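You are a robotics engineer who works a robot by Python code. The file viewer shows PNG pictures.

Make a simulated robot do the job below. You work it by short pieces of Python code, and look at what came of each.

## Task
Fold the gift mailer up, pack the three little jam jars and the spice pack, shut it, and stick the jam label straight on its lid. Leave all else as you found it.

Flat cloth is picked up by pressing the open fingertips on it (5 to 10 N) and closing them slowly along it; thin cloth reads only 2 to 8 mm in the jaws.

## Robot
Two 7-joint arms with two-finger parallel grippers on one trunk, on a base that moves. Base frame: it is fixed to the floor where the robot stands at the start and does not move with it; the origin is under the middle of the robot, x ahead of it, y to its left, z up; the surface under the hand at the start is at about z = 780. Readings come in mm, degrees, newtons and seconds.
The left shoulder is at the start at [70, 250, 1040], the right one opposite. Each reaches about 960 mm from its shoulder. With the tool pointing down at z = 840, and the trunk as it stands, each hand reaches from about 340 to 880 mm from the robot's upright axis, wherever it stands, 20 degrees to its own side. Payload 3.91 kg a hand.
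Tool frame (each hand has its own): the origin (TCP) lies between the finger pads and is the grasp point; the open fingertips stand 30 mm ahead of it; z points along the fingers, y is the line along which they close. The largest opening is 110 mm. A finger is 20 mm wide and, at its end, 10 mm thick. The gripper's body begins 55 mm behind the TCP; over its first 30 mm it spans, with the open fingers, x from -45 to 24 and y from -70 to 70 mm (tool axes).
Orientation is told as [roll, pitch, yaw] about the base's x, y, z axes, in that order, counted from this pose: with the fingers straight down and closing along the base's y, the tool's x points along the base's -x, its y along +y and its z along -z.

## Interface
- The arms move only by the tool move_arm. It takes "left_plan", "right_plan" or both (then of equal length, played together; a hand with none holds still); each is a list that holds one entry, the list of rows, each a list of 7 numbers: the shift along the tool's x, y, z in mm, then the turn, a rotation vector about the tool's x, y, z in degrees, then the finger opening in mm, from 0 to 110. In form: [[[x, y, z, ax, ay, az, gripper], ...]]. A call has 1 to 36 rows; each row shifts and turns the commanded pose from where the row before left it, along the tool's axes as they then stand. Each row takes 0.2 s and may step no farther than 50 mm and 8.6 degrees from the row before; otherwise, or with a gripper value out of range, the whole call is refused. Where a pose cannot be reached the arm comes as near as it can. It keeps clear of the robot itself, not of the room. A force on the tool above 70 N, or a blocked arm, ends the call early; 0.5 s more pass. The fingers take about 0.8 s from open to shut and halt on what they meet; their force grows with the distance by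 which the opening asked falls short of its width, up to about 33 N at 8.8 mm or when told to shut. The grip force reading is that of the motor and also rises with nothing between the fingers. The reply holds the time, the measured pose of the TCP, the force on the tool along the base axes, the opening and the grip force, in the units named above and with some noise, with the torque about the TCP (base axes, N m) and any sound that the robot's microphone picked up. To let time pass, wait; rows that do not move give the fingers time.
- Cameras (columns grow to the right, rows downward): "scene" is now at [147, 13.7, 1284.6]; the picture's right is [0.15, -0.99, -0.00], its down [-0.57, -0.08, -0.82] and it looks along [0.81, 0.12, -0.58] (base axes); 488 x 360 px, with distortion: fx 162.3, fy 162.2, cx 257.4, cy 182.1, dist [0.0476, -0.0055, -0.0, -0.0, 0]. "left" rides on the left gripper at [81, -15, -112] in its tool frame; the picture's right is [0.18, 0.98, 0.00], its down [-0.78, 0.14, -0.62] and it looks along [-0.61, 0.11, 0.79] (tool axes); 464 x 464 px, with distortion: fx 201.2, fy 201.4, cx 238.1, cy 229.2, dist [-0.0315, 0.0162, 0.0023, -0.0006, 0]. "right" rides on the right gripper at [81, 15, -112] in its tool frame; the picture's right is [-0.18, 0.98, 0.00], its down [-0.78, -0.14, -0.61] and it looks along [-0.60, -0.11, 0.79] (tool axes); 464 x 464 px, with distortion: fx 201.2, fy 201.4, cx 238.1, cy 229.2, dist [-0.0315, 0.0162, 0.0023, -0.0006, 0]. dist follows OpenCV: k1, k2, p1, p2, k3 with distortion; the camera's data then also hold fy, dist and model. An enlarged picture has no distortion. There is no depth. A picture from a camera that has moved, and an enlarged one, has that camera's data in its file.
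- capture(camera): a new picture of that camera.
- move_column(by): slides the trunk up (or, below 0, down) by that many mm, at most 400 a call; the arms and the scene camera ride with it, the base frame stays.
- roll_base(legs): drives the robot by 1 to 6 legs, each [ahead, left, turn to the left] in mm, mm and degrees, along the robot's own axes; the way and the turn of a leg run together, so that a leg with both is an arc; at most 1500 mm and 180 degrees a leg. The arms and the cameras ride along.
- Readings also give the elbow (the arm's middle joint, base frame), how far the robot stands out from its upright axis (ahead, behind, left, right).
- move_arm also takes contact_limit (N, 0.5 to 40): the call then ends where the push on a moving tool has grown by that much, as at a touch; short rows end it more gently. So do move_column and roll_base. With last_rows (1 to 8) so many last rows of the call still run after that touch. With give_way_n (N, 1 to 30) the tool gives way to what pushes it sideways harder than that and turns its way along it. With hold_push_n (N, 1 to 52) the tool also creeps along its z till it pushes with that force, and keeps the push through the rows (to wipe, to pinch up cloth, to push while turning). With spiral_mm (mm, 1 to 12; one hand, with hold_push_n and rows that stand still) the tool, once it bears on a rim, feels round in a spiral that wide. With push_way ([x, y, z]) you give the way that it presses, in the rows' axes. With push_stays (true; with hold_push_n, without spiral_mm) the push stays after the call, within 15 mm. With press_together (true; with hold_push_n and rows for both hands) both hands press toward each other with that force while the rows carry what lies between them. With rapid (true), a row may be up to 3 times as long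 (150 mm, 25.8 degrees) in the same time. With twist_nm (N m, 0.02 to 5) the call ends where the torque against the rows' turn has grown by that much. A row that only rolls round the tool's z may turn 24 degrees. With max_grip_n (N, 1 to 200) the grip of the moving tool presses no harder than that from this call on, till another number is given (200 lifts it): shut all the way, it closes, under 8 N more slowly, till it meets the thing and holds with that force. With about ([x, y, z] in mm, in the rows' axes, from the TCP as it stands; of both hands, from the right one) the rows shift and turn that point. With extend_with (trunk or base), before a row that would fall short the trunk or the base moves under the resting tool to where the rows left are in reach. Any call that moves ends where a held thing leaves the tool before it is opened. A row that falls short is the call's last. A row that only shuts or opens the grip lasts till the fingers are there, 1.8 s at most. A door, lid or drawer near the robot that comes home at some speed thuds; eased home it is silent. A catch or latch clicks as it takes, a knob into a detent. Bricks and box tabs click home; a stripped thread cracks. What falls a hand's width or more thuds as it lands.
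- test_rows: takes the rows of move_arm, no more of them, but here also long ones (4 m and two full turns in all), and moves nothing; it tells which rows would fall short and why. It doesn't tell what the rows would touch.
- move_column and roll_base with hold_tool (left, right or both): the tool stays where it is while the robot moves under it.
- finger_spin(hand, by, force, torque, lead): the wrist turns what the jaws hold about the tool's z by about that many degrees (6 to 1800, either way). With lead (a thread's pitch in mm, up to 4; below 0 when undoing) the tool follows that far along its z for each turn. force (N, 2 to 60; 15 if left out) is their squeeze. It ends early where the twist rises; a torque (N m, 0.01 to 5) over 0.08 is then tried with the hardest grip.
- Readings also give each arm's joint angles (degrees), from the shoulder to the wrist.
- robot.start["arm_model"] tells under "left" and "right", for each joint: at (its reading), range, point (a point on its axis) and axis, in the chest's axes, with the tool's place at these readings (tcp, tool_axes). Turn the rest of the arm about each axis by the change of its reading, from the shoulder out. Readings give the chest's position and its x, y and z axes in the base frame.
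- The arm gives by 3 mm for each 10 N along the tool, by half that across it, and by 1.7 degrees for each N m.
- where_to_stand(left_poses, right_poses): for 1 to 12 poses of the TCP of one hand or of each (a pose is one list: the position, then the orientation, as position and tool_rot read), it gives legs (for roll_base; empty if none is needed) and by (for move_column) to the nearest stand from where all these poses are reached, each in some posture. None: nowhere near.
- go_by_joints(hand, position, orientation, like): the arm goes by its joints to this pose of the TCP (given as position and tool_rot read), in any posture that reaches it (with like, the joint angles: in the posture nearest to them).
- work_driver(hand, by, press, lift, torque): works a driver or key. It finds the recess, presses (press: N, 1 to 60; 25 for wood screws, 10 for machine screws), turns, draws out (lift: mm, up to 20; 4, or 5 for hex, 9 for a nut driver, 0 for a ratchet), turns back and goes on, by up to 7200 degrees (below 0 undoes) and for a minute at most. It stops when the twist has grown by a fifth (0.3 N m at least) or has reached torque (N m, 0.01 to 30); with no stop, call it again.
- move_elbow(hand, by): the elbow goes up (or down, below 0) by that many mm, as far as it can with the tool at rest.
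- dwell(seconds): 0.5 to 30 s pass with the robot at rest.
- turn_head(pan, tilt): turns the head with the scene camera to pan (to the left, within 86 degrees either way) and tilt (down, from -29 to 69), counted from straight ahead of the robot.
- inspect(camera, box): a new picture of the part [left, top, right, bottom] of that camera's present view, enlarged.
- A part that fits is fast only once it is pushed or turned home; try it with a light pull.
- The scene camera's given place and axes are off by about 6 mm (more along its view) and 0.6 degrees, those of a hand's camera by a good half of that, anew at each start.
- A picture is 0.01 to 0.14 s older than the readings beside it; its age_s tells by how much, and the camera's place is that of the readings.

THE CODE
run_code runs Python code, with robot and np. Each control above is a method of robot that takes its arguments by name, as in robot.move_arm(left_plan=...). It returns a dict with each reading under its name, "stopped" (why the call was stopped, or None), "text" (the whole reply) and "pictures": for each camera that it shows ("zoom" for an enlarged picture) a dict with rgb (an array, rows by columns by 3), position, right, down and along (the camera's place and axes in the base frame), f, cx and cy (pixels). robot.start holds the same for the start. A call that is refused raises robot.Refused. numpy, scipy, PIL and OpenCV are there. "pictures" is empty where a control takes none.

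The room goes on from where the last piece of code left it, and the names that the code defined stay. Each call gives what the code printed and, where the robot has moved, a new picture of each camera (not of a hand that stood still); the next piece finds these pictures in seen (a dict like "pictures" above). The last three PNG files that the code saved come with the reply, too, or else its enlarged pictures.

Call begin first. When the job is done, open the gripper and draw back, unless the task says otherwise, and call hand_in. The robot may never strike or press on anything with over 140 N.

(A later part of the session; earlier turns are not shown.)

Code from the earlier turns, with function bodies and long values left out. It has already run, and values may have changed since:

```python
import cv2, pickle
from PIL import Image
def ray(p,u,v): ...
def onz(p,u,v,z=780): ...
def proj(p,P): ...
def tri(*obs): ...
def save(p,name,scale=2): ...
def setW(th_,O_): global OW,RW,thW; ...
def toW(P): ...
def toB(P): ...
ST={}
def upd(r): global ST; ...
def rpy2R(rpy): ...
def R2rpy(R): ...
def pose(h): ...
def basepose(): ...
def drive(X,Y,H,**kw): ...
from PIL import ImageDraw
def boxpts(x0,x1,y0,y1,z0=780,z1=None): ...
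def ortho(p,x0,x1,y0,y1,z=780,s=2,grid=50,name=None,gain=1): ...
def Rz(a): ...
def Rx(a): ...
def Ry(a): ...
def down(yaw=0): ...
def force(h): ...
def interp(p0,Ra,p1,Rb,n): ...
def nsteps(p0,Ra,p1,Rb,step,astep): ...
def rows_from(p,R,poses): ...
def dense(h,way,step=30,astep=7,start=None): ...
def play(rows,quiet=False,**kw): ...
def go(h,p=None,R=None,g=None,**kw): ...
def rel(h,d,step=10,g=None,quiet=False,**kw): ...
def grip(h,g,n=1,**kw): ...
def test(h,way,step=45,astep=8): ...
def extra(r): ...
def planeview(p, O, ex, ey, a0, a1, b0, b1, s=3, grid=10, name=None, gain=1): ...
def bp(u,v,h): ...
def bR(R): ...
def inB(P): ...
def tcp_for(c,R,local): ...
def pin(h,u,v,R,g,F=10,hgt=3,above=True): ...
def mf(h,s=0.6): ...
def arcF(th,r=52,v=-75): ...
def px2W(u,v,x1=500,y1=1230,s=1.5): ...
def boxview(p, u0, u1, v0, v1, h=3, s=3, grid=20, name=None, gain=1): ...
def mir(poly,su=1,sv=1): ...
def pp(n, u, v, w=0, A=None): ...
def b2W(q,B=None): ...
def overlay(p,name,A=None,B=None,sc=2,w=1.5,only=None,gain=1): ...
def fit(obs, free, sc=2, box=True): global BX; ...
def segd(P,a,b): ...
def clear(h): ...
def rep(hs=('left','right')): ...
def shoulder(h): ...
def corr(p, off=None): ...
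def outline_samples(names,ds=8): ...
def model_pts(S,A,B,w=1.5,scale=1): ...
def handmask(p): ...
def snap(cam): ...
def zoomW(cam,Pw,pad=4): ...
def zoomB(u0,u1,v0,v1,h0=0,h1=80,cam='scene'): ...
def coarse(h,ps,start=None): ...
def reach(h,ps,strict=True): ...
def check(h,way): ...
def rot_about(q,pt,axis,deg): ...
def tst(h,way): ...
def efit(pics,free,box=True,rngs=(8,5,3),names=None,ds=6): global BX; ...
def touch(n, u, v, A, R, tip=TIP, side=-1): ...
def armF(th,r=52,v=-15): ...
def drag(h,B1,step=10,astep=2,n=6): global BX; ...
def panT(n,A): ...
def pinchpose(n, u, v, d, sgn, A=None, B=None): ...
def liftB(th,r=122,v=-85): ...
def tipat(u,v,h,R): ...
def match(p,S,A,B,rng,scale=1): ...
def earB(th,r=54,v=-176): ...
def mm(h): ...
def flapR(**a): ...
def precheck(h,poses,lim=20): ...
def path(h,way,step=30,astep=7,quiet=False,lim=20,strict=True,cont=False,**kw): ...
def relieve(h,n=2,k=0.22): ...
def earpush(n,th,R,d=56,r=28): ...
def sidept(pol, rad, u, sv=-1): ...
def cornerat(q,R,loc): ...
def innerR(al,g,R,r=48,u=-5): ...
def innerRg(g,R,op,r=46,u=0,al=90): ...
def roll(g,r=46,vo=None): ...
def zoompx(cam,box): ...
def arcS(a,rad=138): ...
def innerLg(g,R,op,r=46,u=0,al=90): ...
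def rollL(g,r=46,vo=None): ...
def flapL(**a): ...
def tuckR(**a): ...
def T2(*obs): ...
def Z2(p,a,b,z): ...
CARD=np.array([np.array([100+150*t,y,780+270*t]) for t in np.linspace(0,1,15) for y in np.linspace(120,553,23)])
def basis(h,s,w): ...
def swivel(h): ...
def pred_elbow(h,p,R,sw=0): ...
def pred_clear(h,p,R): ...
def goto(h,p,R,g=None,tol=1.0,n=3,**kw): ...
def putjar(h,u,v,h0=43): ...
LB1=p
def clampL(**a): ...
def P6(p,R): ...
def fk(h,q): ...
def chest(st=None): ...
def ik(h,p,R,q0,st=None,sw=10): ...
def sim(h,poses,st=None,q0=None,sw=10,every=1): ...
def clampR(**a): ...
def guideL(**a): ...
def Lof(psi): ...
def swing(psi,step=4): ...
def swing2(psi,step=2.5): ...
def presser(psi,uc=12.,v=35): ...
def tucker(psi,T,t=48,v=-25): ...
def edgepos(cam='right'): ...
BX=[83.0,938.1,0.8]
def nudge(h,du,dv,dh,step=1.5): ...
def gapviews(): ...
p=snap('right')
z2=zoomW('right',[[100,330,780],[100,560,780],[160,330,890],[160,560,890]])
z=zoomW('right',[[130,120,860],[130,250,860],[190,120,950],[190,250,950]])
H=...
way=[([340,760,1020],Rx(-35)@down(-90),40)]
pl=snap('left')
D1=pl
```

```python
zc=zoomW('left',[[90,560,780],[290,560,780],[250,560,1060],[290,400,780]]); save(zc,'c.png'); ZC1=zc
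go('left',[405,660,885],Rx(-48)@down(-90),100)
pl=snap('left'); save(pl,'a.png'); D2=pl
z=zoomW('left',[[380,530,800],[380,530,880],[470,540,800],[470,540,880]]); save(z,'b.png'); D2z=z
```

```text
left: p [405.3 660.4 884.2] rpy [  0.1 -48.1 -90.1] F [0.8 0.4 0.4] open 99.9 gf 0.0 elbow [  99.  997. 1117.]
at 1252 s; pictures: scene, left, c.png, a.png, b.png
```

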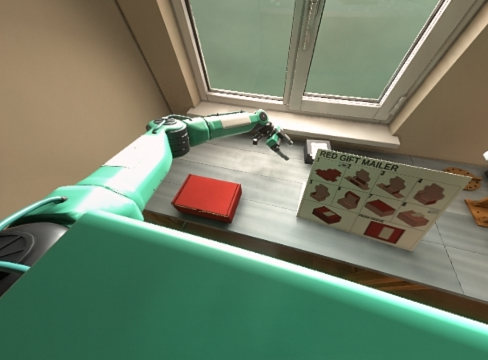

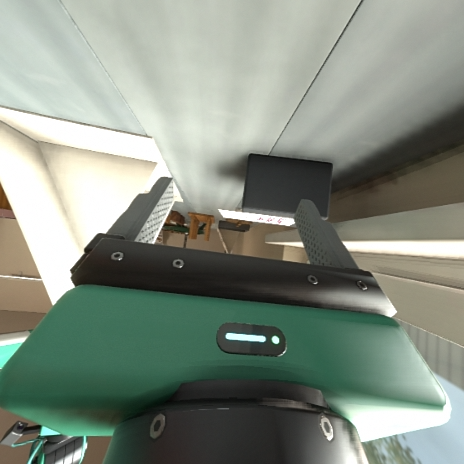

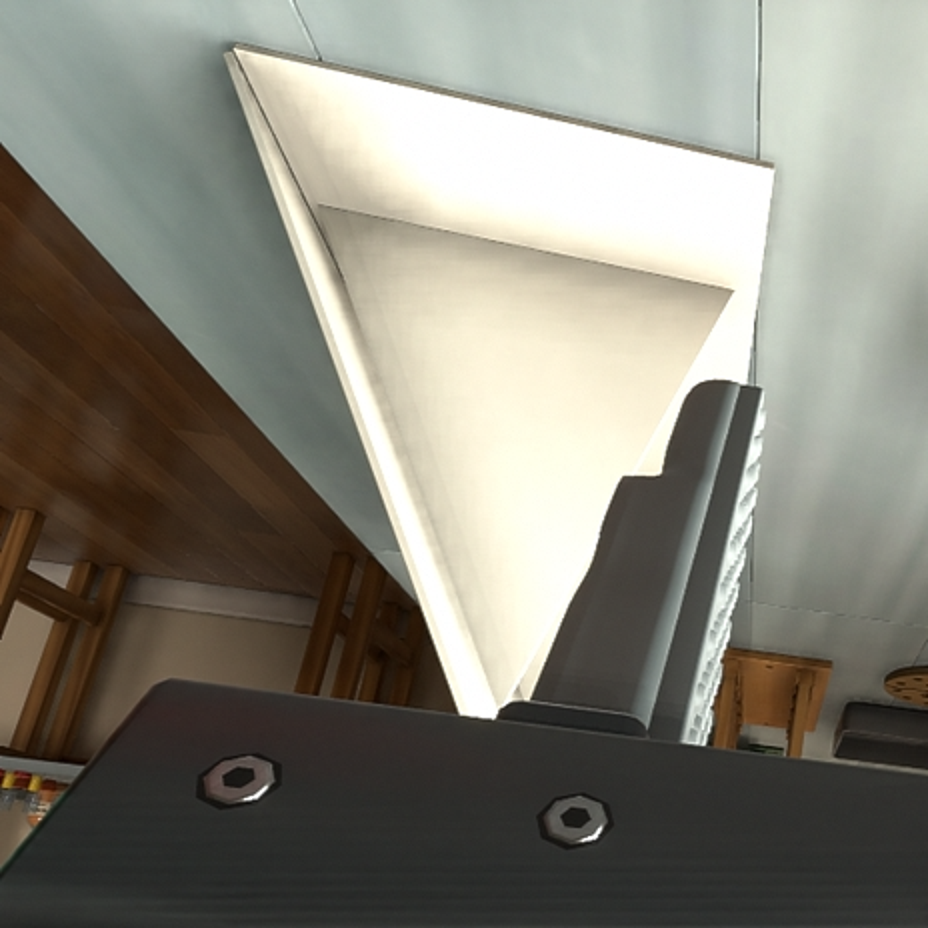

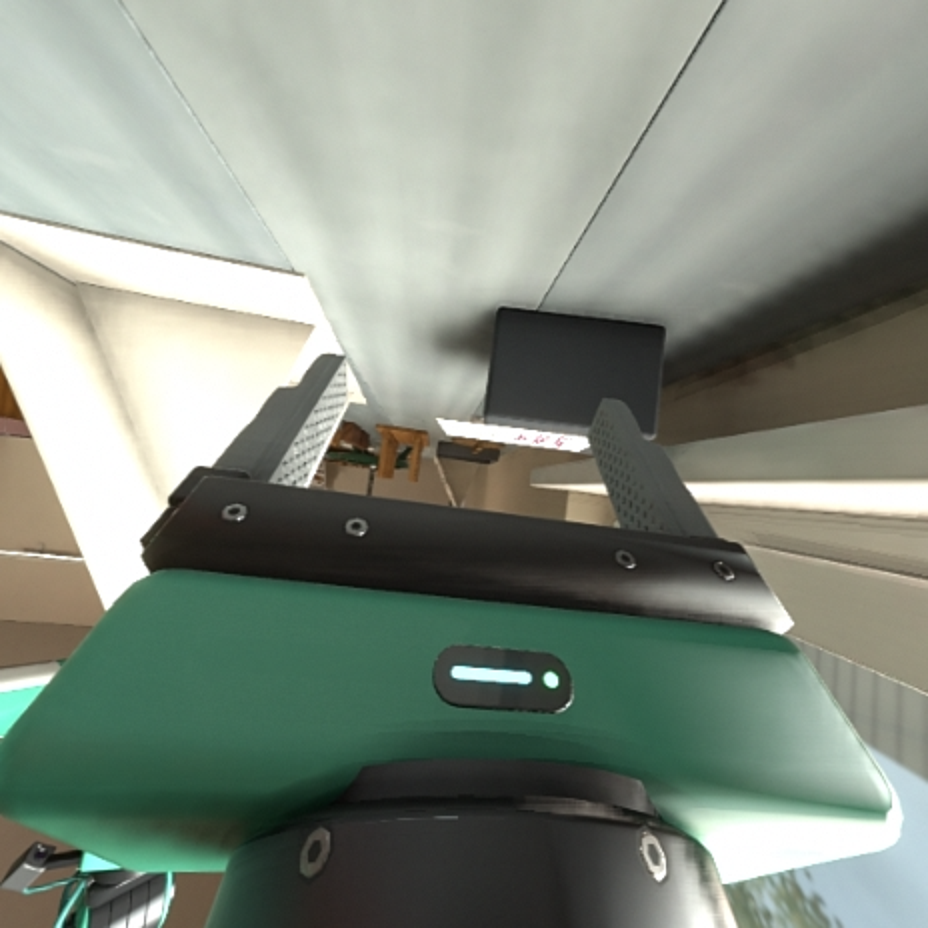

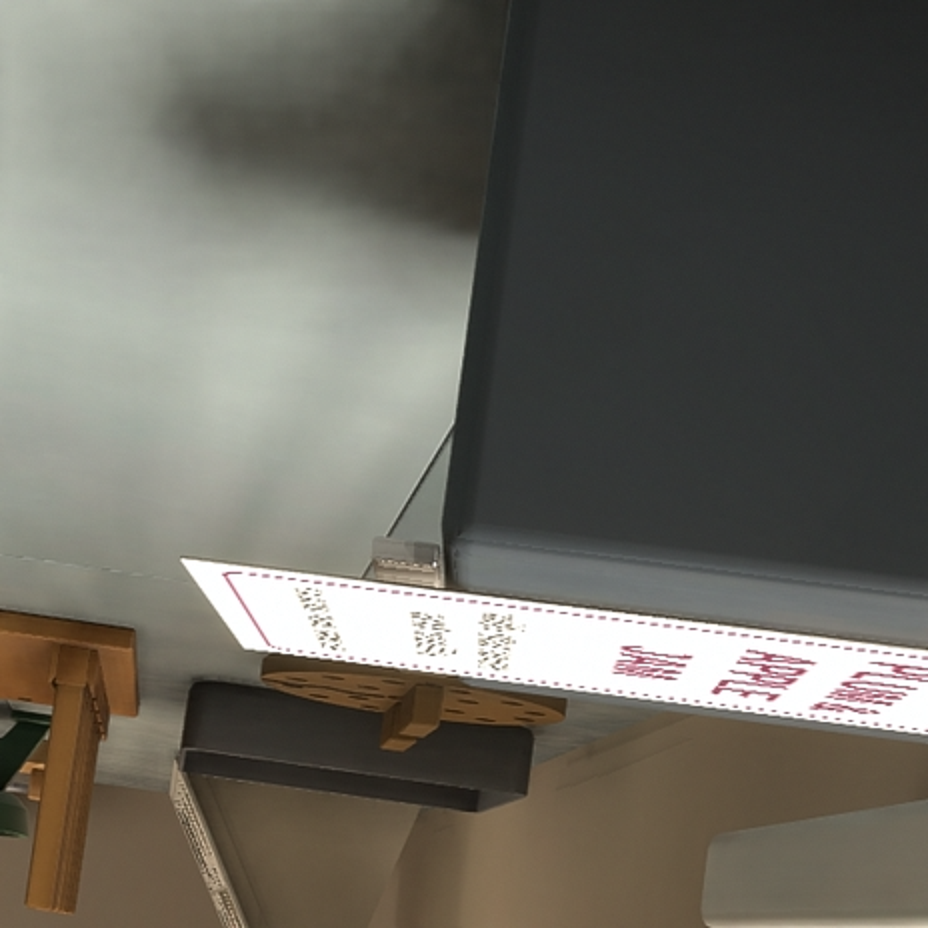

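```python
print('foot',Z2(ZC1,233,47,784),Z2(ZC1,773,165,784),'strut',Z2(ZC1,320,205,784),Z2(ZC1,733,290,784))
print('foot2',Z2(D2,305,273,784),'strut',Z2(D2,312,324,784),Z2(D2,76,284,784))
print('FL',T2((D2z,181,558),(D1,507,374),(LB1,160,177)))
print('FR',T2((D2z,246,650),(D1,504,407)))
print('BL',T2((D1,617,385),(LB1,269,476)), 'rod',Z2(D2z,373,560,851))
print(CARD.min(0),CARD.max(0),len(CARD))
r=robot.start['text']; print(r[:300])
```

```text
foot [109.1 558.3 784. ] [297.5 548.8 784. ] strut [108.9 474.4 784. ] [282.1 463.7 784. ]
foot2 [301.5 555.8 784. ] strut [281.1 467.9 784. ] [106.6 471.5 784. ]
FL (array([390.9, 523.7, 854.6]), [1.3, 0.9, 0.5])
FR (array([403.6, 447.1, 855.9]), [0.3, 0.3])
BL (array([505.2, 539.4, 854.4]), [0.1, 0.1]) rod [416.1 518.2 851. ]
[100. 120. 780.] [ 250.  553. 1050.] 345
t: 0.0
left_position: [561.6, 182.2, 923.8]
left_tool_rot: [-0.1, 0.1, 0.0]
left_contact_force: [0.4, 0.5, 0.0]
left_moment: [-0.06, -0.01, -0.02]
left_opening: 110.0
left_grip_force: 0.1
left_joint angles: [74.3, 36.6, -57.3, 105.5, 83.0, -115.3, 63.7]
left_elbow: [391.1, 473.9, 959.0]
right_positi
at 1252 s; pictures: none, as the robot has not moved
```

```python
Rh=np.array([[0,1,0],[0,0,1],[1,0,0]],float).T
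def Rlab(th,ph,al=45): return Rz(th)@Ry(ph)@Rz(-al)@Rh
print(Rlab(8.5,12)[:,2],Rlab(8.5,12)[:,1])
FL=np.array([391.5,523.8,854.3]); TH=8.6
def labpt(a,b,dz=0): return FL+Rz(TH)@np.array([a,-b,dz],float)
Rp=Rlab(TH,12); tipP=labpt(15,24,1.5); pP=tipP-30*Rp[:,2]; print(pP,pP-190*Rp[:,2])
seq=[([380,700,950],Rx(-40)@down(-90)),([330,640,930],Rz(-30)@Ry(-55)@down(-90)),(pP-50*Rp[:,2],Rp),(pP,Rp),(pP+[-10,10,60],Rlab(TH,25))]
for st in [(-329,616,0,1237),(-329,616,0,1137),(-400,616,0,1137),(-400,680,0,1137),(-380,560,0,1187)]:
    print(st); sim('left',seq,st,sw=5)
```

```text
[ 0.8 -0.6 -0.1] [0.2 0.  1. ]
[386.2 520.2 860.2] [236.2 633.4 888.1]
(-329, 616, 0, 1237)
   [ 81.  29. -97.  69. 123. -54. -65.] err 0.0 elbow [  94. 1042. 1180.] sw 5 margin 41
   [  77.   30. -103.  101.   18.  -44.  -13.] err 0.0 elbow [  83. 1052. 1153.] sw 5 margin 43
   [  66.   18. -109.   82.  -43.  -40.   42.] err 0.0 elbow [  89.  970. 1073.] sw 5 margin 38
   [  65.   11. -108.   71.  -46.  -35.   47.] err 0.0 elbow [  97.  925. 1068.] sw 5 margin 34
   [  73.   17. -105.   83.  -17.  -31.   31.] err 0.0 elbow [ 108.  963. 1118.] sw 5 margin 40
(-329, 616, 0, 1137)
   [ 89.  30. -96.  73. 125. -59. -59.] err 0.0 elbow [  93. 1053. 1134.] sw 5 margin 39
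   [  86.   32. -100.  107.   31.  -48.  -19.] err 0.0 elbow [  86. 1065. 1109.] sw 5 margin 37
   [  74.   21. -106.   93.  -28.  -41.   30.] err 0.0 elbow [ 102.  996. 1028.] sw 5 margin 41
   [  74.   15. -105.   83.  -29.  -36.   32.] err 0.0 elbow [ 112.  955. 1024.] sw 5 margin 38
   [  81.   19. -102.   91.    0.  -33.   18.] err 0.0 elbow [ 117.  982. 1073.] sw 5 margin 42
(-400, 616, 0, 1137)
   [ 89.  20. -96.  50. 130. -67. -70.] err 0.0 elbow [  50.  987. 1128.] sw 5 margin 34
   [ 85.  28. -99.  93.  38. -41. -28.] err 0.0 elbow [  27. 1041. 1107.] sw 5 margin 48
   [  74.   18. -103.   80.  -31.  -30.   35.] err 0.0 elbow [  38.  971. 1028.] sw 5 margin 41
   [  74.   11. -103.   67.  -35.  -25.   40.] err 0.0 elbow [  47.  922. 1022.] sw 5 margin 34
   [  81.   15. -100.   76.    5.  -23.   14.] err 0.0 elbow [  53.  953. 1071.] sw 5 margin 38
(-400, 680, 0, 1137)
   [ 89.  14. -96.  47. 130. -65. -67.] err 0.0 elbow [  60. 1007. 1127.] sw 5 margin 34
   [ 86.  20. -99.  89.  37. -43. -25.] err 0.0 elbow [  48. 1051. 1107.] sw 5 margin 43
   [  74.    9. -105.   74.  -27.  -32.   33.] err 0.0 elbow [  50.  977. 1027.] sw 5 margin 32
   [  74.    2. -104.   59.  -32.  -26.   39.] err 0.0 elbow [  50.  925. 1021.] sw 5 margin 25
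   [  81.    7. -101.   69.    6.  -24.   14.] err 0.0 elbow [  61.  958. 1070.] sw 5 margin 30
(-380, 560, 0, 1187)
   [ 85.  28. -96.  56. 129. -65. -73.] err 0.0 elbow [  49.  979. 1153.] sw 5 margin 35
   [  81.   36. -100.   98.   31.  -37.  -27.] err 0.0 elbow [  18. 1030. 1130.] sw 5 margin 46
   [  69.   24. -104.   82.  -43.  -30.   42.] err 0.0 elbow [  34.  958. 1050.] sw 5 margin 43
   [  69.   17. -104.   71.  -47.  -27.   48.] err 0.0 elbow [  48.  911. 1046.] sw 5 margin 40
   [  76.   22. -101.   81.   -9.  -22.   23.] err 0.0 elbow [  53.  945. 1095.] sw 5 margin 45
at 1252 s; pictures: none, as the robot has not moved
```

```python
wr=[([330,380,1200],down(0),100),([430,440,1130],down(0),100)]
check('right',wr); path('right',wr)
wl=[([380,700,950],Rx(-40)@down(-90),30),([330,640,935],Rz(-30)@Ry(-55)@down(-90),30),(pP-60*Rp[:,2]+[0,0,25],Rp,22)]
check('left',wl+[(pP,Rp,22)])
path('left',wl,step=20,astep=5,quiet=True)
goto('left',pP-45*Rp[:,2],Rp,22); print(clear('left'),ST['left_joint angles'])
pl=snap('left'); save(pl,'a.png')
zr=zoomW('right',[[340,420,854],[540,420,854],[340,600,854],[540,600,854]]); ortho(zr,340,540,410,610,z=854.3,s=4.5,grid=25,name='b.png')
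ps=zoomW('scene',[[150,500,780],[150,800,780],[450,450,1000],[200,800,1050]]); save(ps,'c.png')
```

```text
right card 100 wall 920 reach 700 ok
 right: p [ 431.5  439.7 1130.2] rpy [ 0.   0.2 -0.3] F [-0.3 -0.3 -0.2] open 99.9 gf 0.0 elbow [ 111.  245. 1318.]
left card 35 wall 274 reach 686 ok
 left: p [348.1 546.1 866.8] rpy [  81.2   -8.6 -125.4] F [ 0.8 -0.2 -0.5] open 22.0 gf 0.0 elbow [ 38. 984. 990.]
  !!! clearance card/wall left (39, 358)
(39, 358) [50.3, 19.5, -85.4, 83.2, -42.0, -29.6, 19.7]
at 1265 s; pictures: scene, right, left, a.png, b.png, c.png
```

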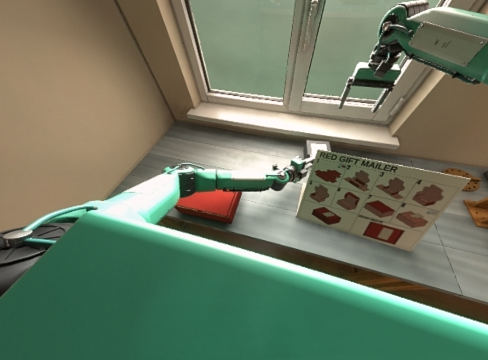

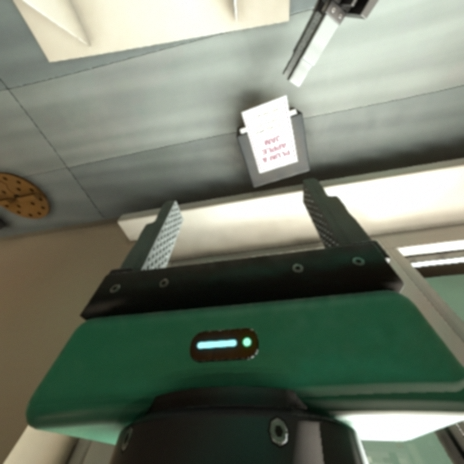

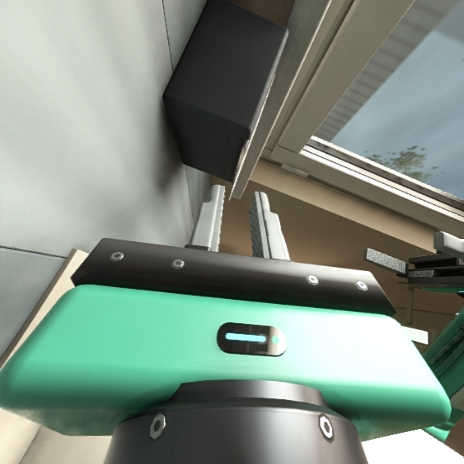

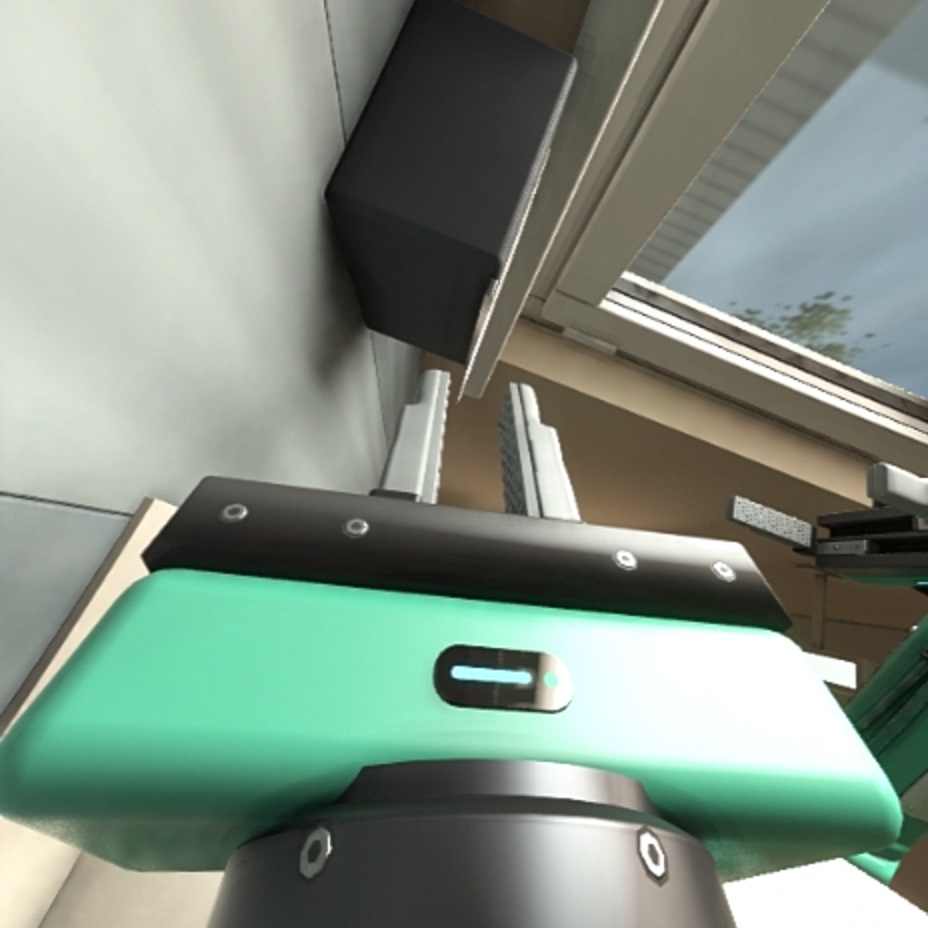

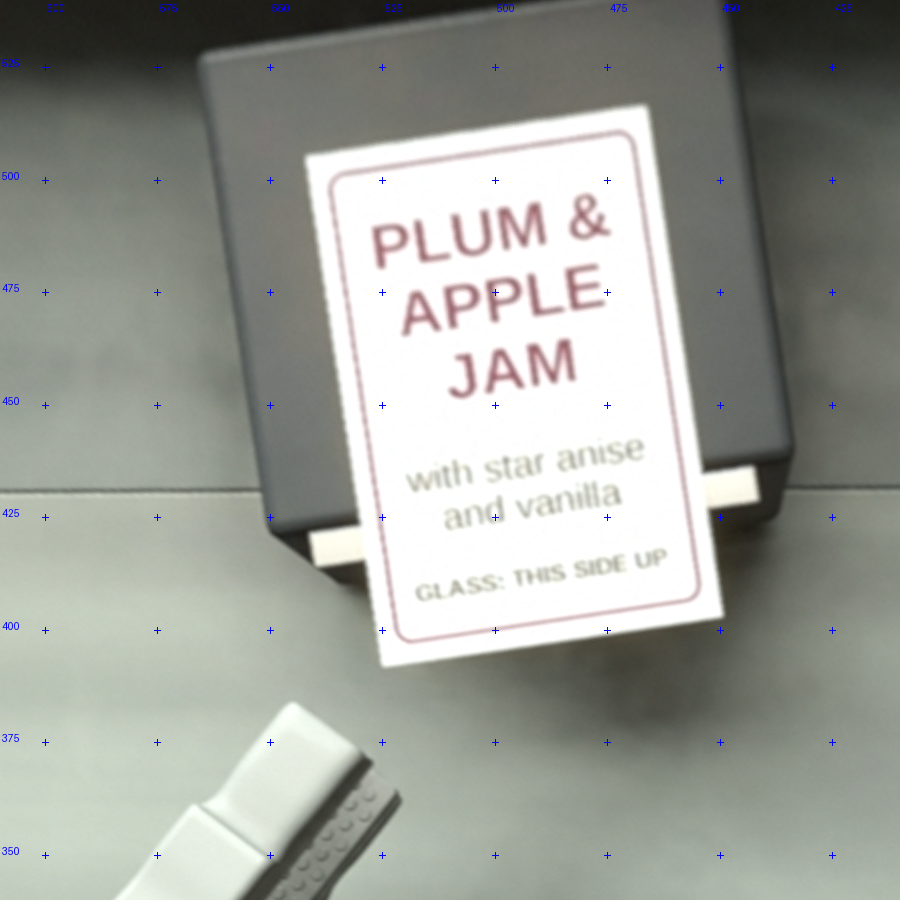

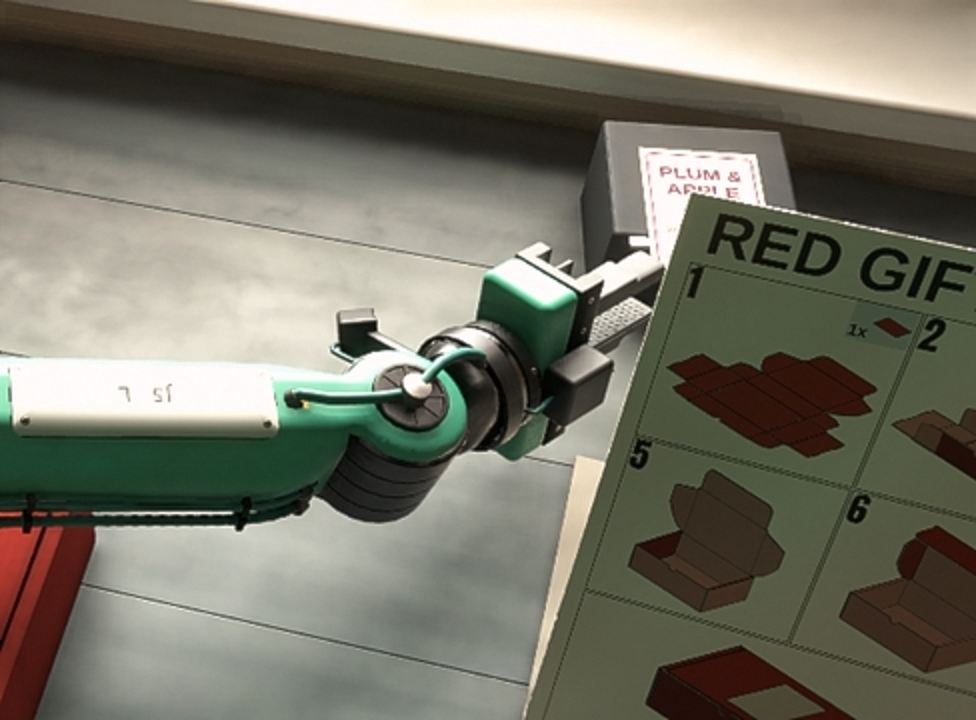

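```python
r=upd(robot.move_elbow(hand='left',by=90)); print(r['stopped'],toW(ST['left_elbow']),clear('left'))
FL=np.array([391.8,524.5,854.3]); TH=8.3
Rp=Rlab(TH,12); tipP=labpt(14.5,24,1.5); pP=tipP-30*Rp[:,2]
def lab_overlay(p,name,corners,sc=2):
    I=Image.fromarray(p['rgb'].astype(np.uint8)); I=I.resize((I.width*sc,I.height*sc),Image.BICUBIC); d=ImageDraw.Draw(I)
    for c in corners:
        u,v=(proj(p,[toB(c)])[0]+.5)*sc-.5; d.line([u-6,v,u+6,v],fill=(0,255,0)); d.line([u,v-6,u,v+6],fill=(0,255,0))
    I.save(name)
goto('left',pP-30*Rp[:,2],Rp,22)
r=go('left',pP,Rp,22,step=4,contact_limit=2); print(pose('left')[0]-pP,clear('left'))
LC=[labpt(0,0),labpt(0,76),labpt(115,0),labpt(115,76)]
z=zoomW('left',[labpt(-20,0,25),labpt(-20,76,-25),labpt(50,0,-25),labpt(50,0,25),labpt(-10,90,25)]); lab_overlay(z,'a.png',LC)
zr=zoomW('right',[[340,420,854],[540,420,854],[340,600,854],[540,600,854]]); ortho(zr,340,540,410,610,z=854.3,s=4.5,grid=25,name='b.png')
```

```text
None [  99.9  966.4 1081.5] (39, 376)
 left: p [361.5 538.7 863.3] rpy [  81.3   -8.2 -126.1] F [-0.1  0.2  0. ] open 22.0 gf 0.1 elbow [  99.  954. 1080.]
  !!! clearance card/wall left (43, 388)
 left: p [386.2 521.5 858.5] rpy [  81.4   -8.3 -126.2] F [-0.4  1.1 -0.4] open 22.0 gf 0.1 elbow [ 104.  931. 1076.]
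  !!! clearance card/wall left (45, 411)
[ 0.2  0.7 -1.7] (45, 411)
at 1272 s; pictures: scene, left, a.png, b.png
```

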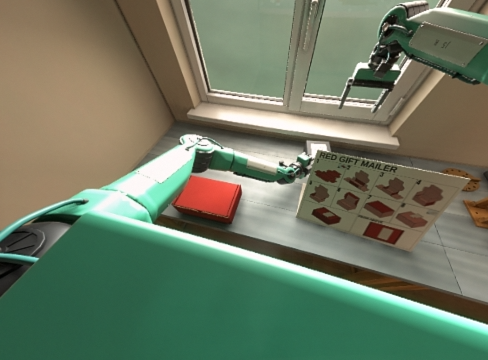

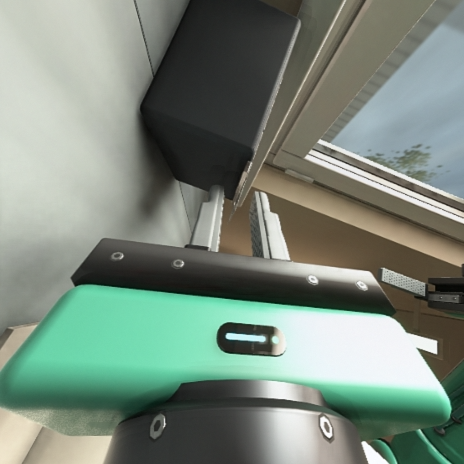

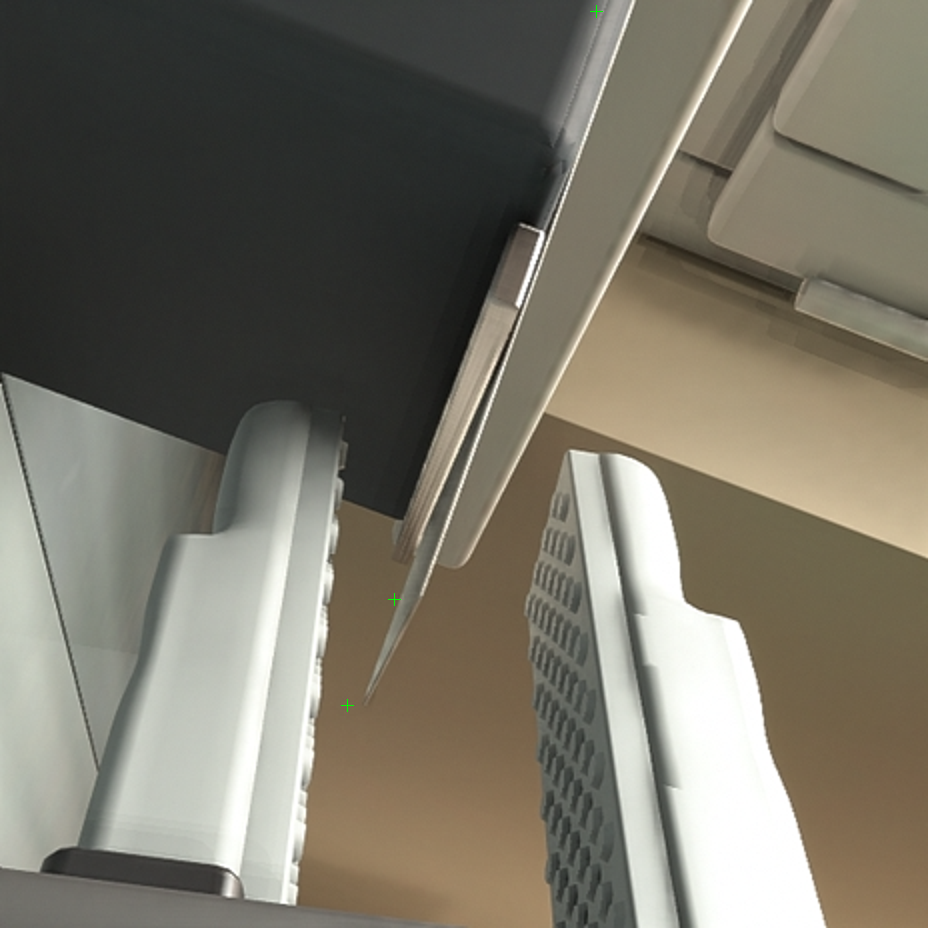

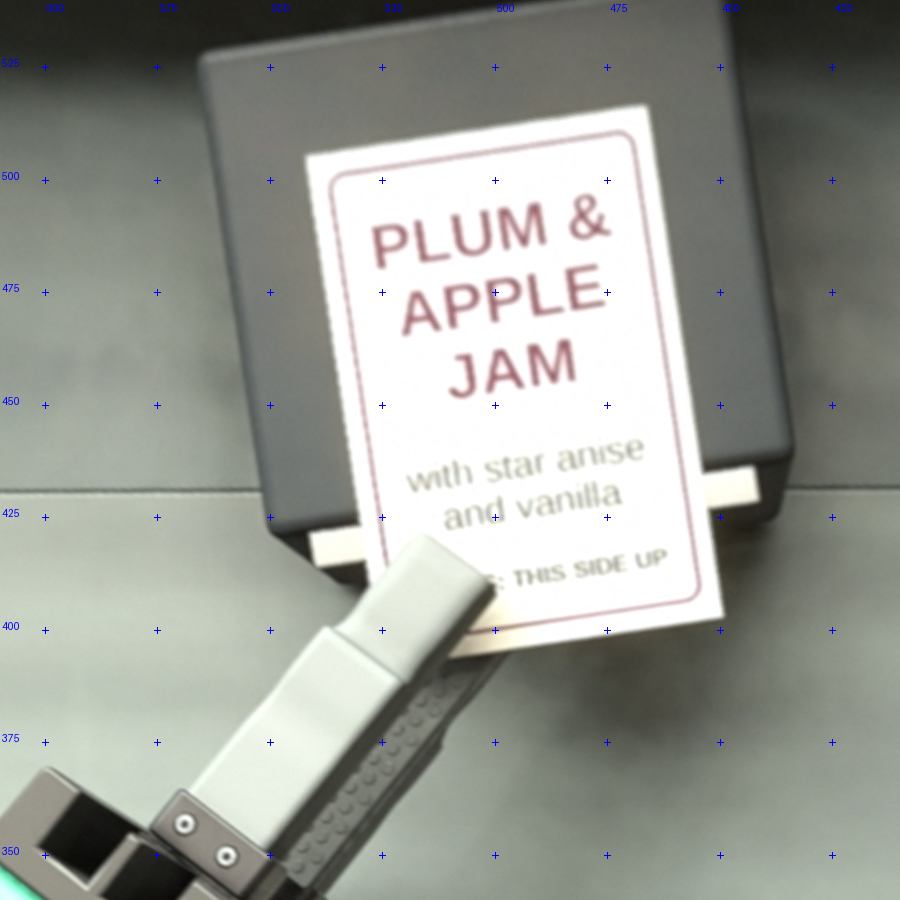

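```python
FL[2]=856.3
Rp=Rlab(TH,5); tipP=labpt(13.3,23,0.7); pP=tipP-30*Rp[:,2]
goto('left',pP,Rp,22,tol=0.8)
LC=[labpt(0,0),labpt(0,76),labpt(115,0),labpt(115,76)]
z=zoomW('left',[labpt(-20,0,25),labpt(-20,76,-25),labpt(50,0,-25),labpt(50,0,25),labpt(-10,90,25)]); lab_overlay(z,'c.png',LC)
print(pose('left')[0]-pP,toW(ST['left_elbow']))
grip('left',8,n=2,max_grip_n=14,quiet=True)
grip('left',0,n=8,max_grip_n=14); print(mf('left'),ST['left_moment'])
z=zoomW('left',[labpt(-20,0,25),labpt(-20,76,-25),labpt(115,0,-25),labpt(115,0,25),labpt(-10,90,25)]); lab_overlay(z,'a.png',LC)
zr=zoomW('right',[[340,420,854],[540,420,854],[340,600,854],[540,600,854]]); ortho(zr,340,540,410,610,z=854.3,s=4.5,grid=25,name='b.png')
```

```text
left: p [384.4 521.8 858.7] rpy [  86.7   -3.5 -126.5] F [-0.3  0.6 -0.3] open 22.0 gf 0.0 elbow [  99.  925. 1065.]
  !!! clearance card/wall left (48, 417)
[ 0.1  0.2 -0.1] [  98.8  925.4 1065.2]
 left: p [384.4 521.9 861.3] rpy [  87.2   -2.9 -126.6] F [-0.5  0.1  2.8] open 0.0 gf 27.9 elbow [  97.  924. 1067.]
  !!! clearance card/wall left (48, 418)
[ 0.4 -0.3  2.7] [-0.14, -0.29, 0.02]
at 1278 s; pictures: scene, left, c.png, a.png, b.png
```

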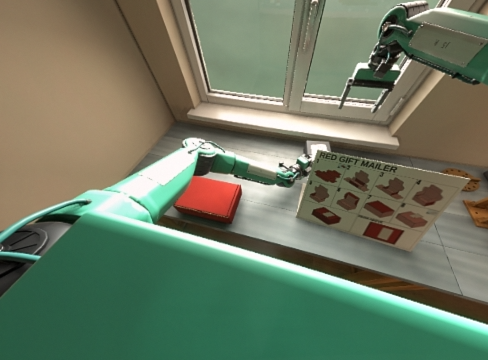

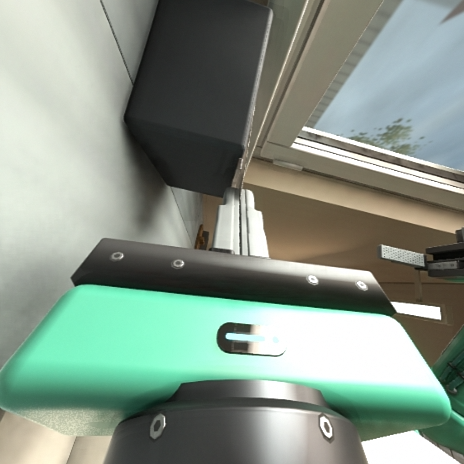

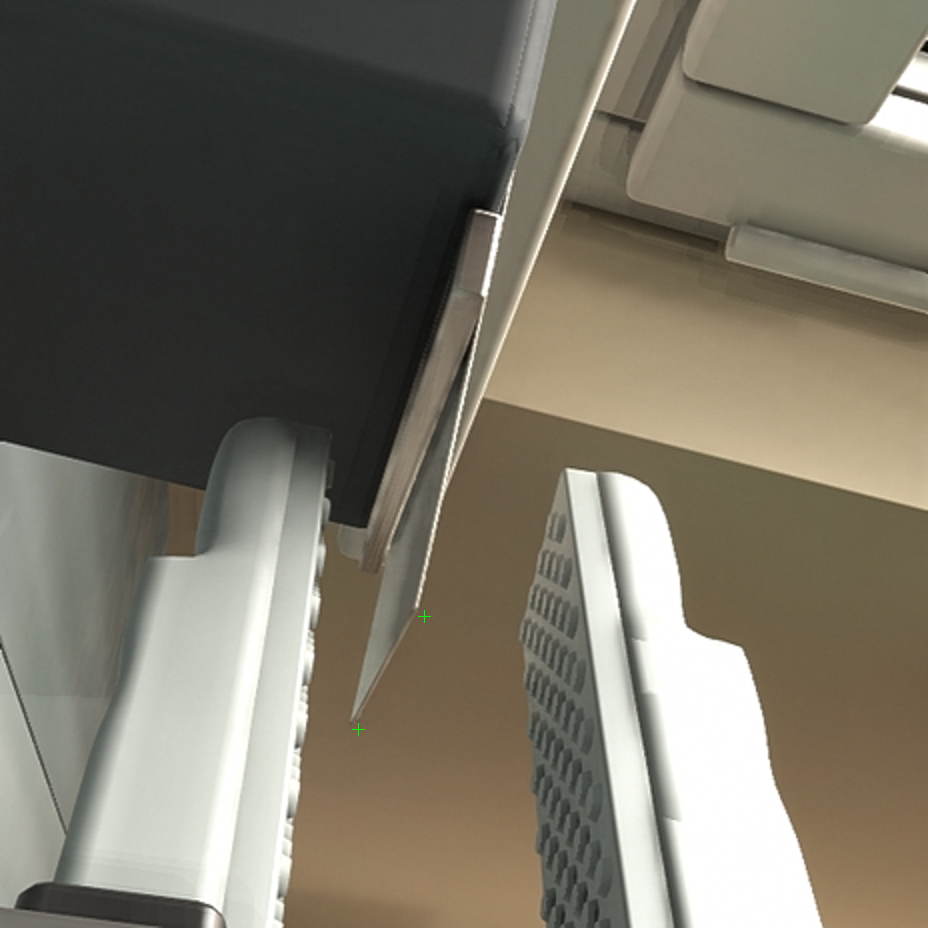

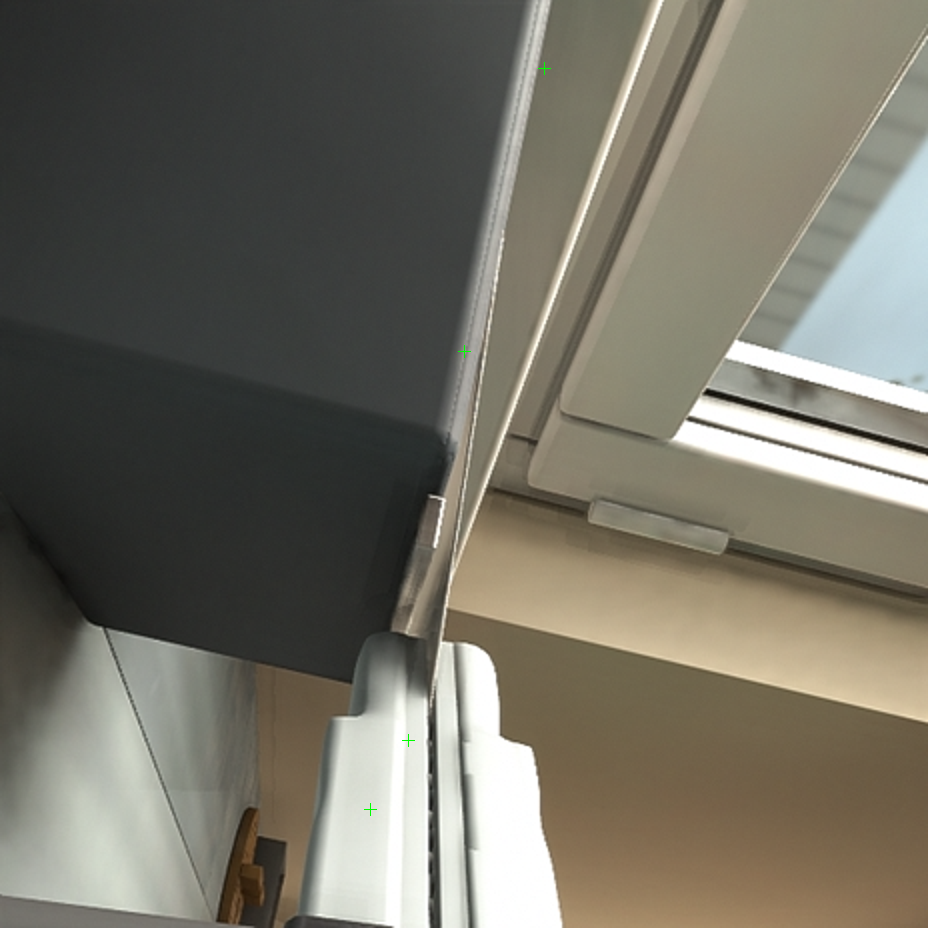

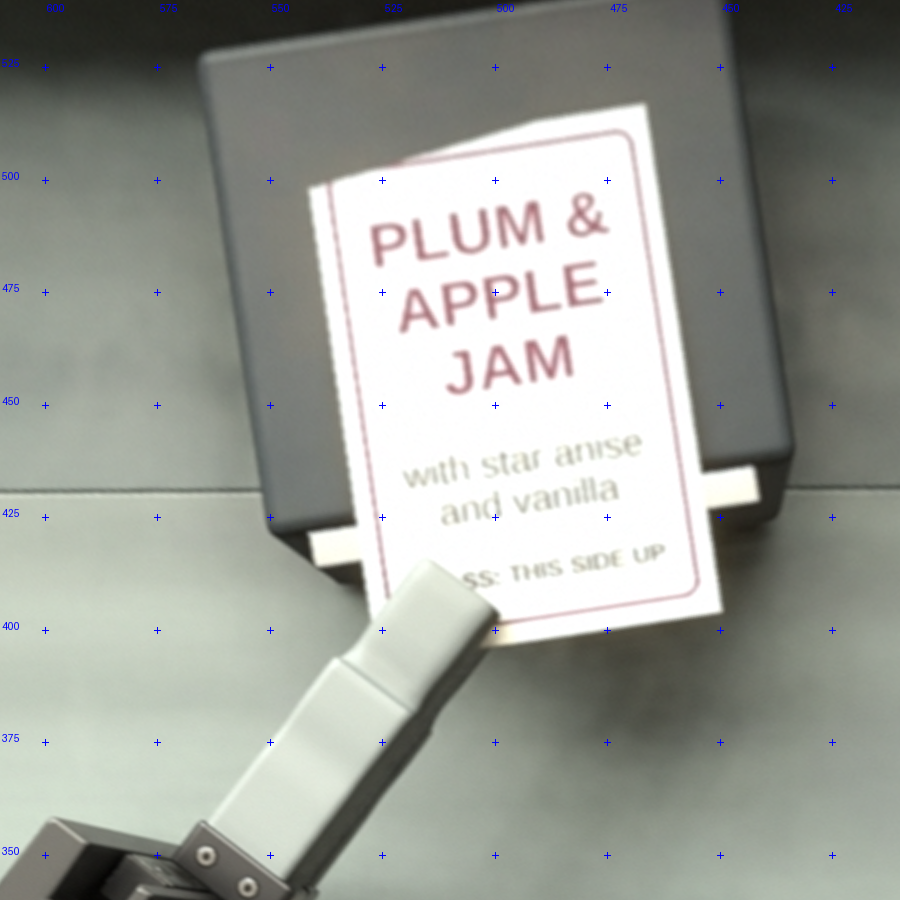

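```python
for i in range(4):
    r=rel('left',[0,0,4],step=2,quiet=True); print(pose('left')[0].round(1),mf('left'),ST['left_moment'],ST['left_opening'],r['stopped'])
z=zoomW('left',[labpt(-20,0,45),labpt(-20,76,-15),labpt(115,0,-15),labpt(115,0,45),labpt(-10,90,45)]); lab_overlay(z,'a.png',LC)
zr=zoomW('right',[[340,420,854],[540,420,854],[340,600,854],[540,600,854]]); ortho(zr,340,540,410,610,z=866,s=4.5,grid=25,name='b.png')
```

```text
[384.4 521.8 863.3] [0.4 0.1 1.1] [-0.06, -0.14, -0.01] 0.0 None
[384.7 521.9 869.3] [ 0.1 -0.  -0. ] [0.04, 0.01, 0.02] 0.0 None
[383.8 522.7 871.3] [-0.2 -0.  -0.1] [0.03, -0.05, -0.02] 0.0 None
[385.4 521.  877. ] [-0.2 -0.3 -0.2] [0.01, -0.02, -0.01] 0.0 None
at 1284 s; pictures: scene, left, a.png, b.png
```

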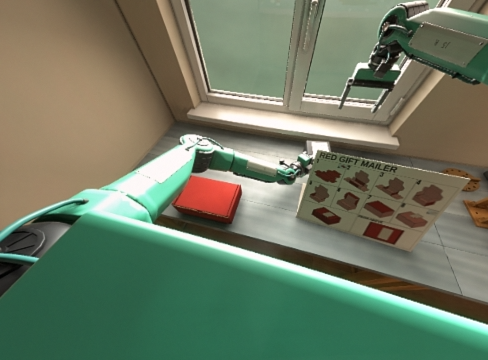

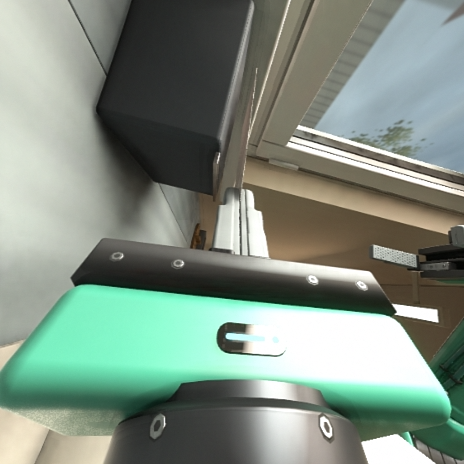

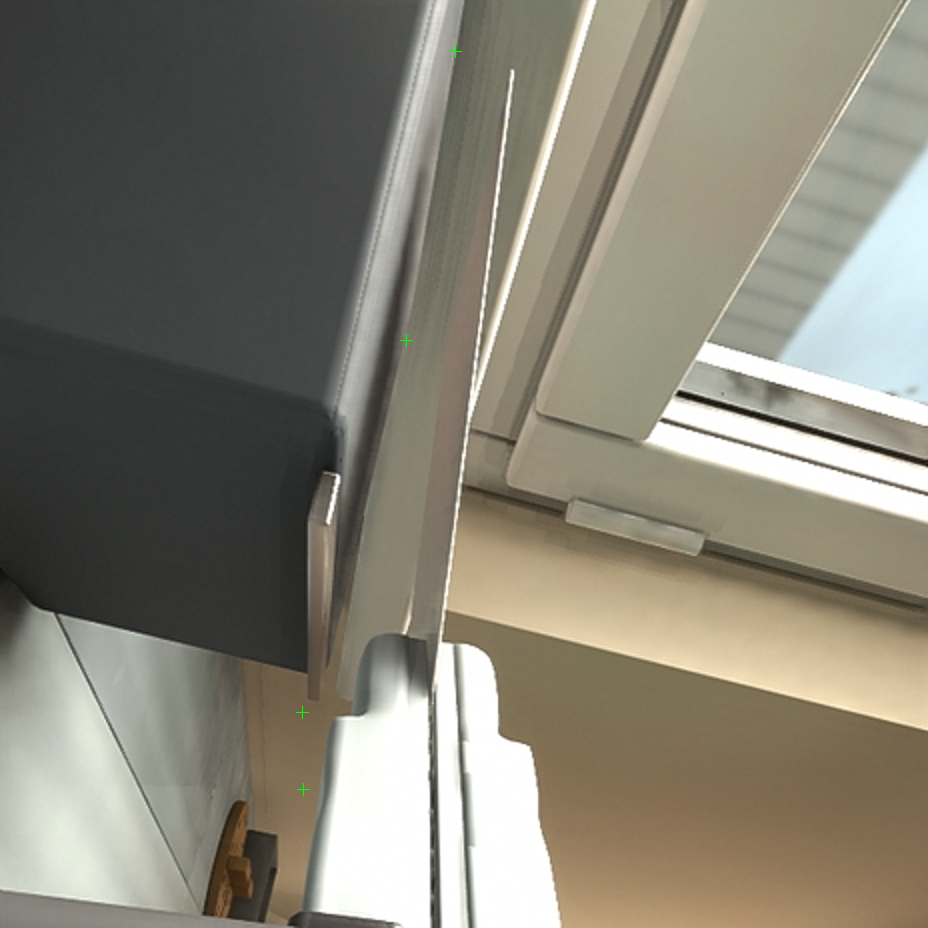

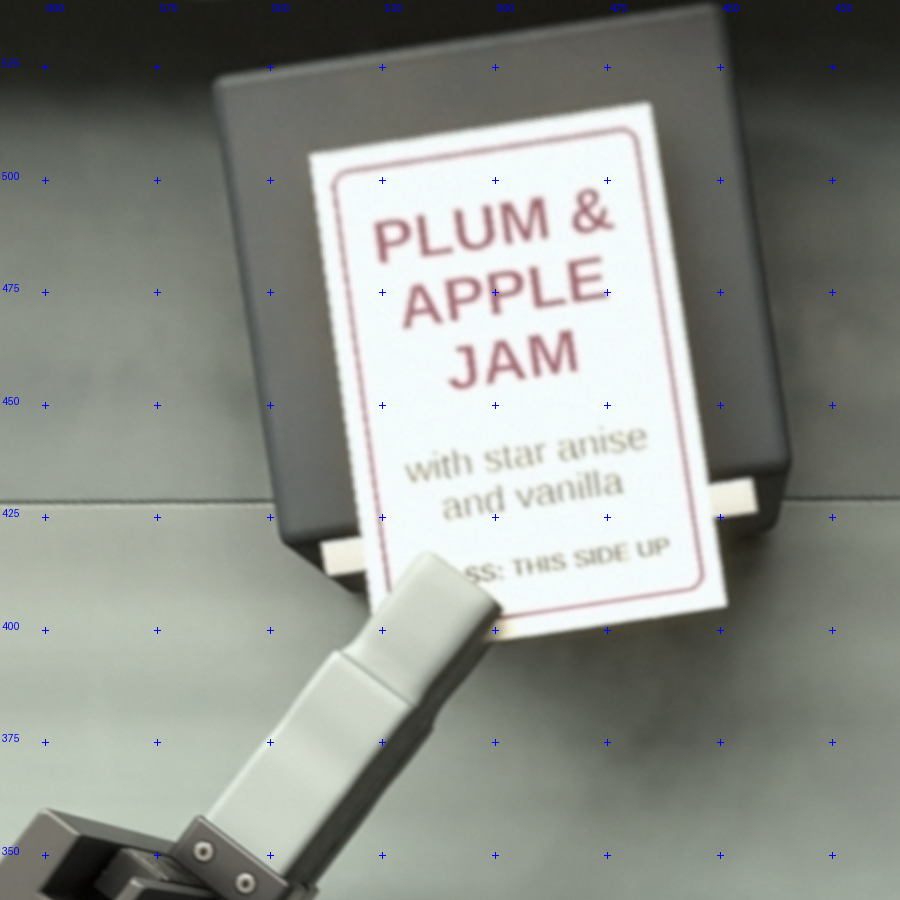

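```python
wl=[(pP+[-5,10,60],Rp,0),([350,640,980],Rlab(5,8),0),([300,760,1000],Rlab(1,8),0)]
check('left',wl); path('left',wl,step=15,astep=4)
Rq=Rlab(BX[2],8.5); tq=bp(-44.7,-4.5,93); pq=tq-30*Rq[:,2]; print(pq,pq-190*Rq[:,2])
RRp=bR(Ry(-10)@down(0)); pr_=bp(60,-19.5,80)-30*RRp[:,2]
for st in [(-480,640,5,1237),(-520,620,12,1200),(-540,640,15,1137),(-560,660,15,1137),(-520,560,15,1137)]:
    print(st); sim('left',[([150,880,1000],Rq),(pq+[0,0,80],Rq),(pq,Rq),(pq+[-40,0,0],Rq)],st,sw=5)
    sim('right',[([100,700,1100],RRp),(pr_,RRp)],st,sw=10)
```

```text
left card 34 wall 160 reach 630 ok
 left: p [298.6 760.6 998.3] rpy [  84.2   -5.5 -133.7] F [ 0.5 -0.7  0.3] open 0.0 gf 26.9 elbow [ -13. 1180. 1174.]
[ 16.  954.8 876.1] [-119.2 1086.8  896. ]
(-480, 640, 5, 1237)
   [  66.   57.  -92.  103. -111.  -12.   99.] err 0.0 elbow [-251. 1239. 1142.] sw 5 margin 41
   [  22.   72.  -55.  114. -149.  -16.  123.] err 0.0 elbow [-406. 1277. 1114.] sw 5 margin 15
   [  19.   66.  -58.  105. -152.  -22.  120.] err 0.0 elbow [-398. 1258. 1070.] sw 5 margin 12
   [   5.   67.  -46.  109. -156.  -22.  120.] err 0.0 elbow [-438. 1259. 1068.] sw 5 margin 8
   [101.  17. -97.  95. -90.  84. -98.] err 0.0 elbow [  -3.  336. 1311.] sw 10 margin 31
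   [  80.  -22. -107.   40.  -95.   71. -110.] err 0.0 elbow [ -50.  597. 1173.] sw 10 margin 1
(-520, 620, 12, 1200)
   [  75.   45.  -96.   91. -141.  -13.  135.] err 0.0 elbow [-284. 1204. 1125.] sw 5 margin 23
   [  57.   65.  -84.  107. -154.  -17.  137.] err 0.0 elbow [-423. 1259. 1101.] sw 5 margin 10
   [  48.   60.  -82.   98. -154.  -22.  130.] err 0.0 elbow [-415. 1242. 1056.] sw 5 margin 10
   [  40.   64.  -76.  104. -155.  -21.  128.] err 0.0 elbow [-452. 1249. 1055.] sw 5 margin 9
   [ 104.   22.  -97.   91.  -87.   87. -101.] err 0.0 elbow [ -16.  338. 1292.] sw 10 margin 28
   [  83.  -17. -104.   37.  -93.   74. -113.] err 0.0 elbow [ -63.  599. 1154.] sw 10 margin 6
(-540, 640, 15, 1137)
   [  83.   39.  -97.   89. -150.  -10.  150.] err 0.0 elbow [-289. 1210. 1096.] sw 5 margin 14
   [  73.   59.  -94.  108. -150.  -12.  141.] err 0.0 elbow [-421. 1278. 1073.] sw 5 margin 14
   [  63.   56.  -92.  101. -147.  -17.  130.] err 0.0 elbow [-416. 1265. 1028.] sw 5 margin 17
   [  59.   61.  -89.  108. -145.  -16.  126.] err 0.0 elbow [-450. 1275. 1028.] sw 5 margin 19
   [ 110.   28.  -96.   90.  -82.   91. -105.] err 0.0 elbow [ -37.  345. 1261.] sw 10 margin 24
   [  89.   -7. -101.   47.  -92.   78. -111.] err 0.0 elbow [ -48.  586. 1129.] sw 10 margin 16
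(-560, 660, 15, 1137)
   [  83.   35.  -97.   85. -149.  -10.  149.] err 0.0 elbow [-288. 1211. 1096.] sw 5 margin 15
   [  75.   55.  -96.  106. -142.  -11.  134.] err 0.0 elbow [-415. 1288. 1073.] sw 5 margin 22
   [  65.   52.  -94.   99. -140.  -16.  125.] err 0.0 elbow [-409. 1275. 1028.] sw 5 margin 24
   [  62.   57.  -92.  106. -136.  -15.  118.] err 0.0 elbow [-442. 1287. 1028.] sw 5 margin 28
   [ 110.   29.  -97.   88.  -82.   90. -108.] err 0.0 elbow [ -59.  352. 1260.] sw 10 margin 25
   [  89.   -5. -101.   47.  -92.   77. -113.] err 0.0 elbow [ -62.  593. 1129.] sw 10 margin 18
(-520, 560, 15, 1137)
   [ 82.  47. -96.  88.  12.  17. -14.] err 0.0 elbow [-315. 1162. 1096.] sw 5 margin 51
   [ 68.  67. -87. 104.   8.  22. -18.] err 0.0 elbow [-455. 1210. 1073.] sw 5 margin 40
   [ 56.  63. -82.  97.  11.  26. -29.] err 0.0 elbow [-447. 1199. 1029.] sw 5 margin 47
   [ 49.  67. -76. 103.   9.  25. -30.] err 0.0 elbow [-485. 1204. 1028.] sw 5 margin 41
   [ 108.   17.  -94.   83.  -83.   92. -100.] err 0.0 elbow [  -9.  338. 1257.] sw 10 margin 23
   [  84.  -23.  -90.   24. -103.   80. -118.] err 3.5 elbow [ -90.  599. 1103.] sw -3 margin 0
at 1289 s; pictures: scene, left
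```

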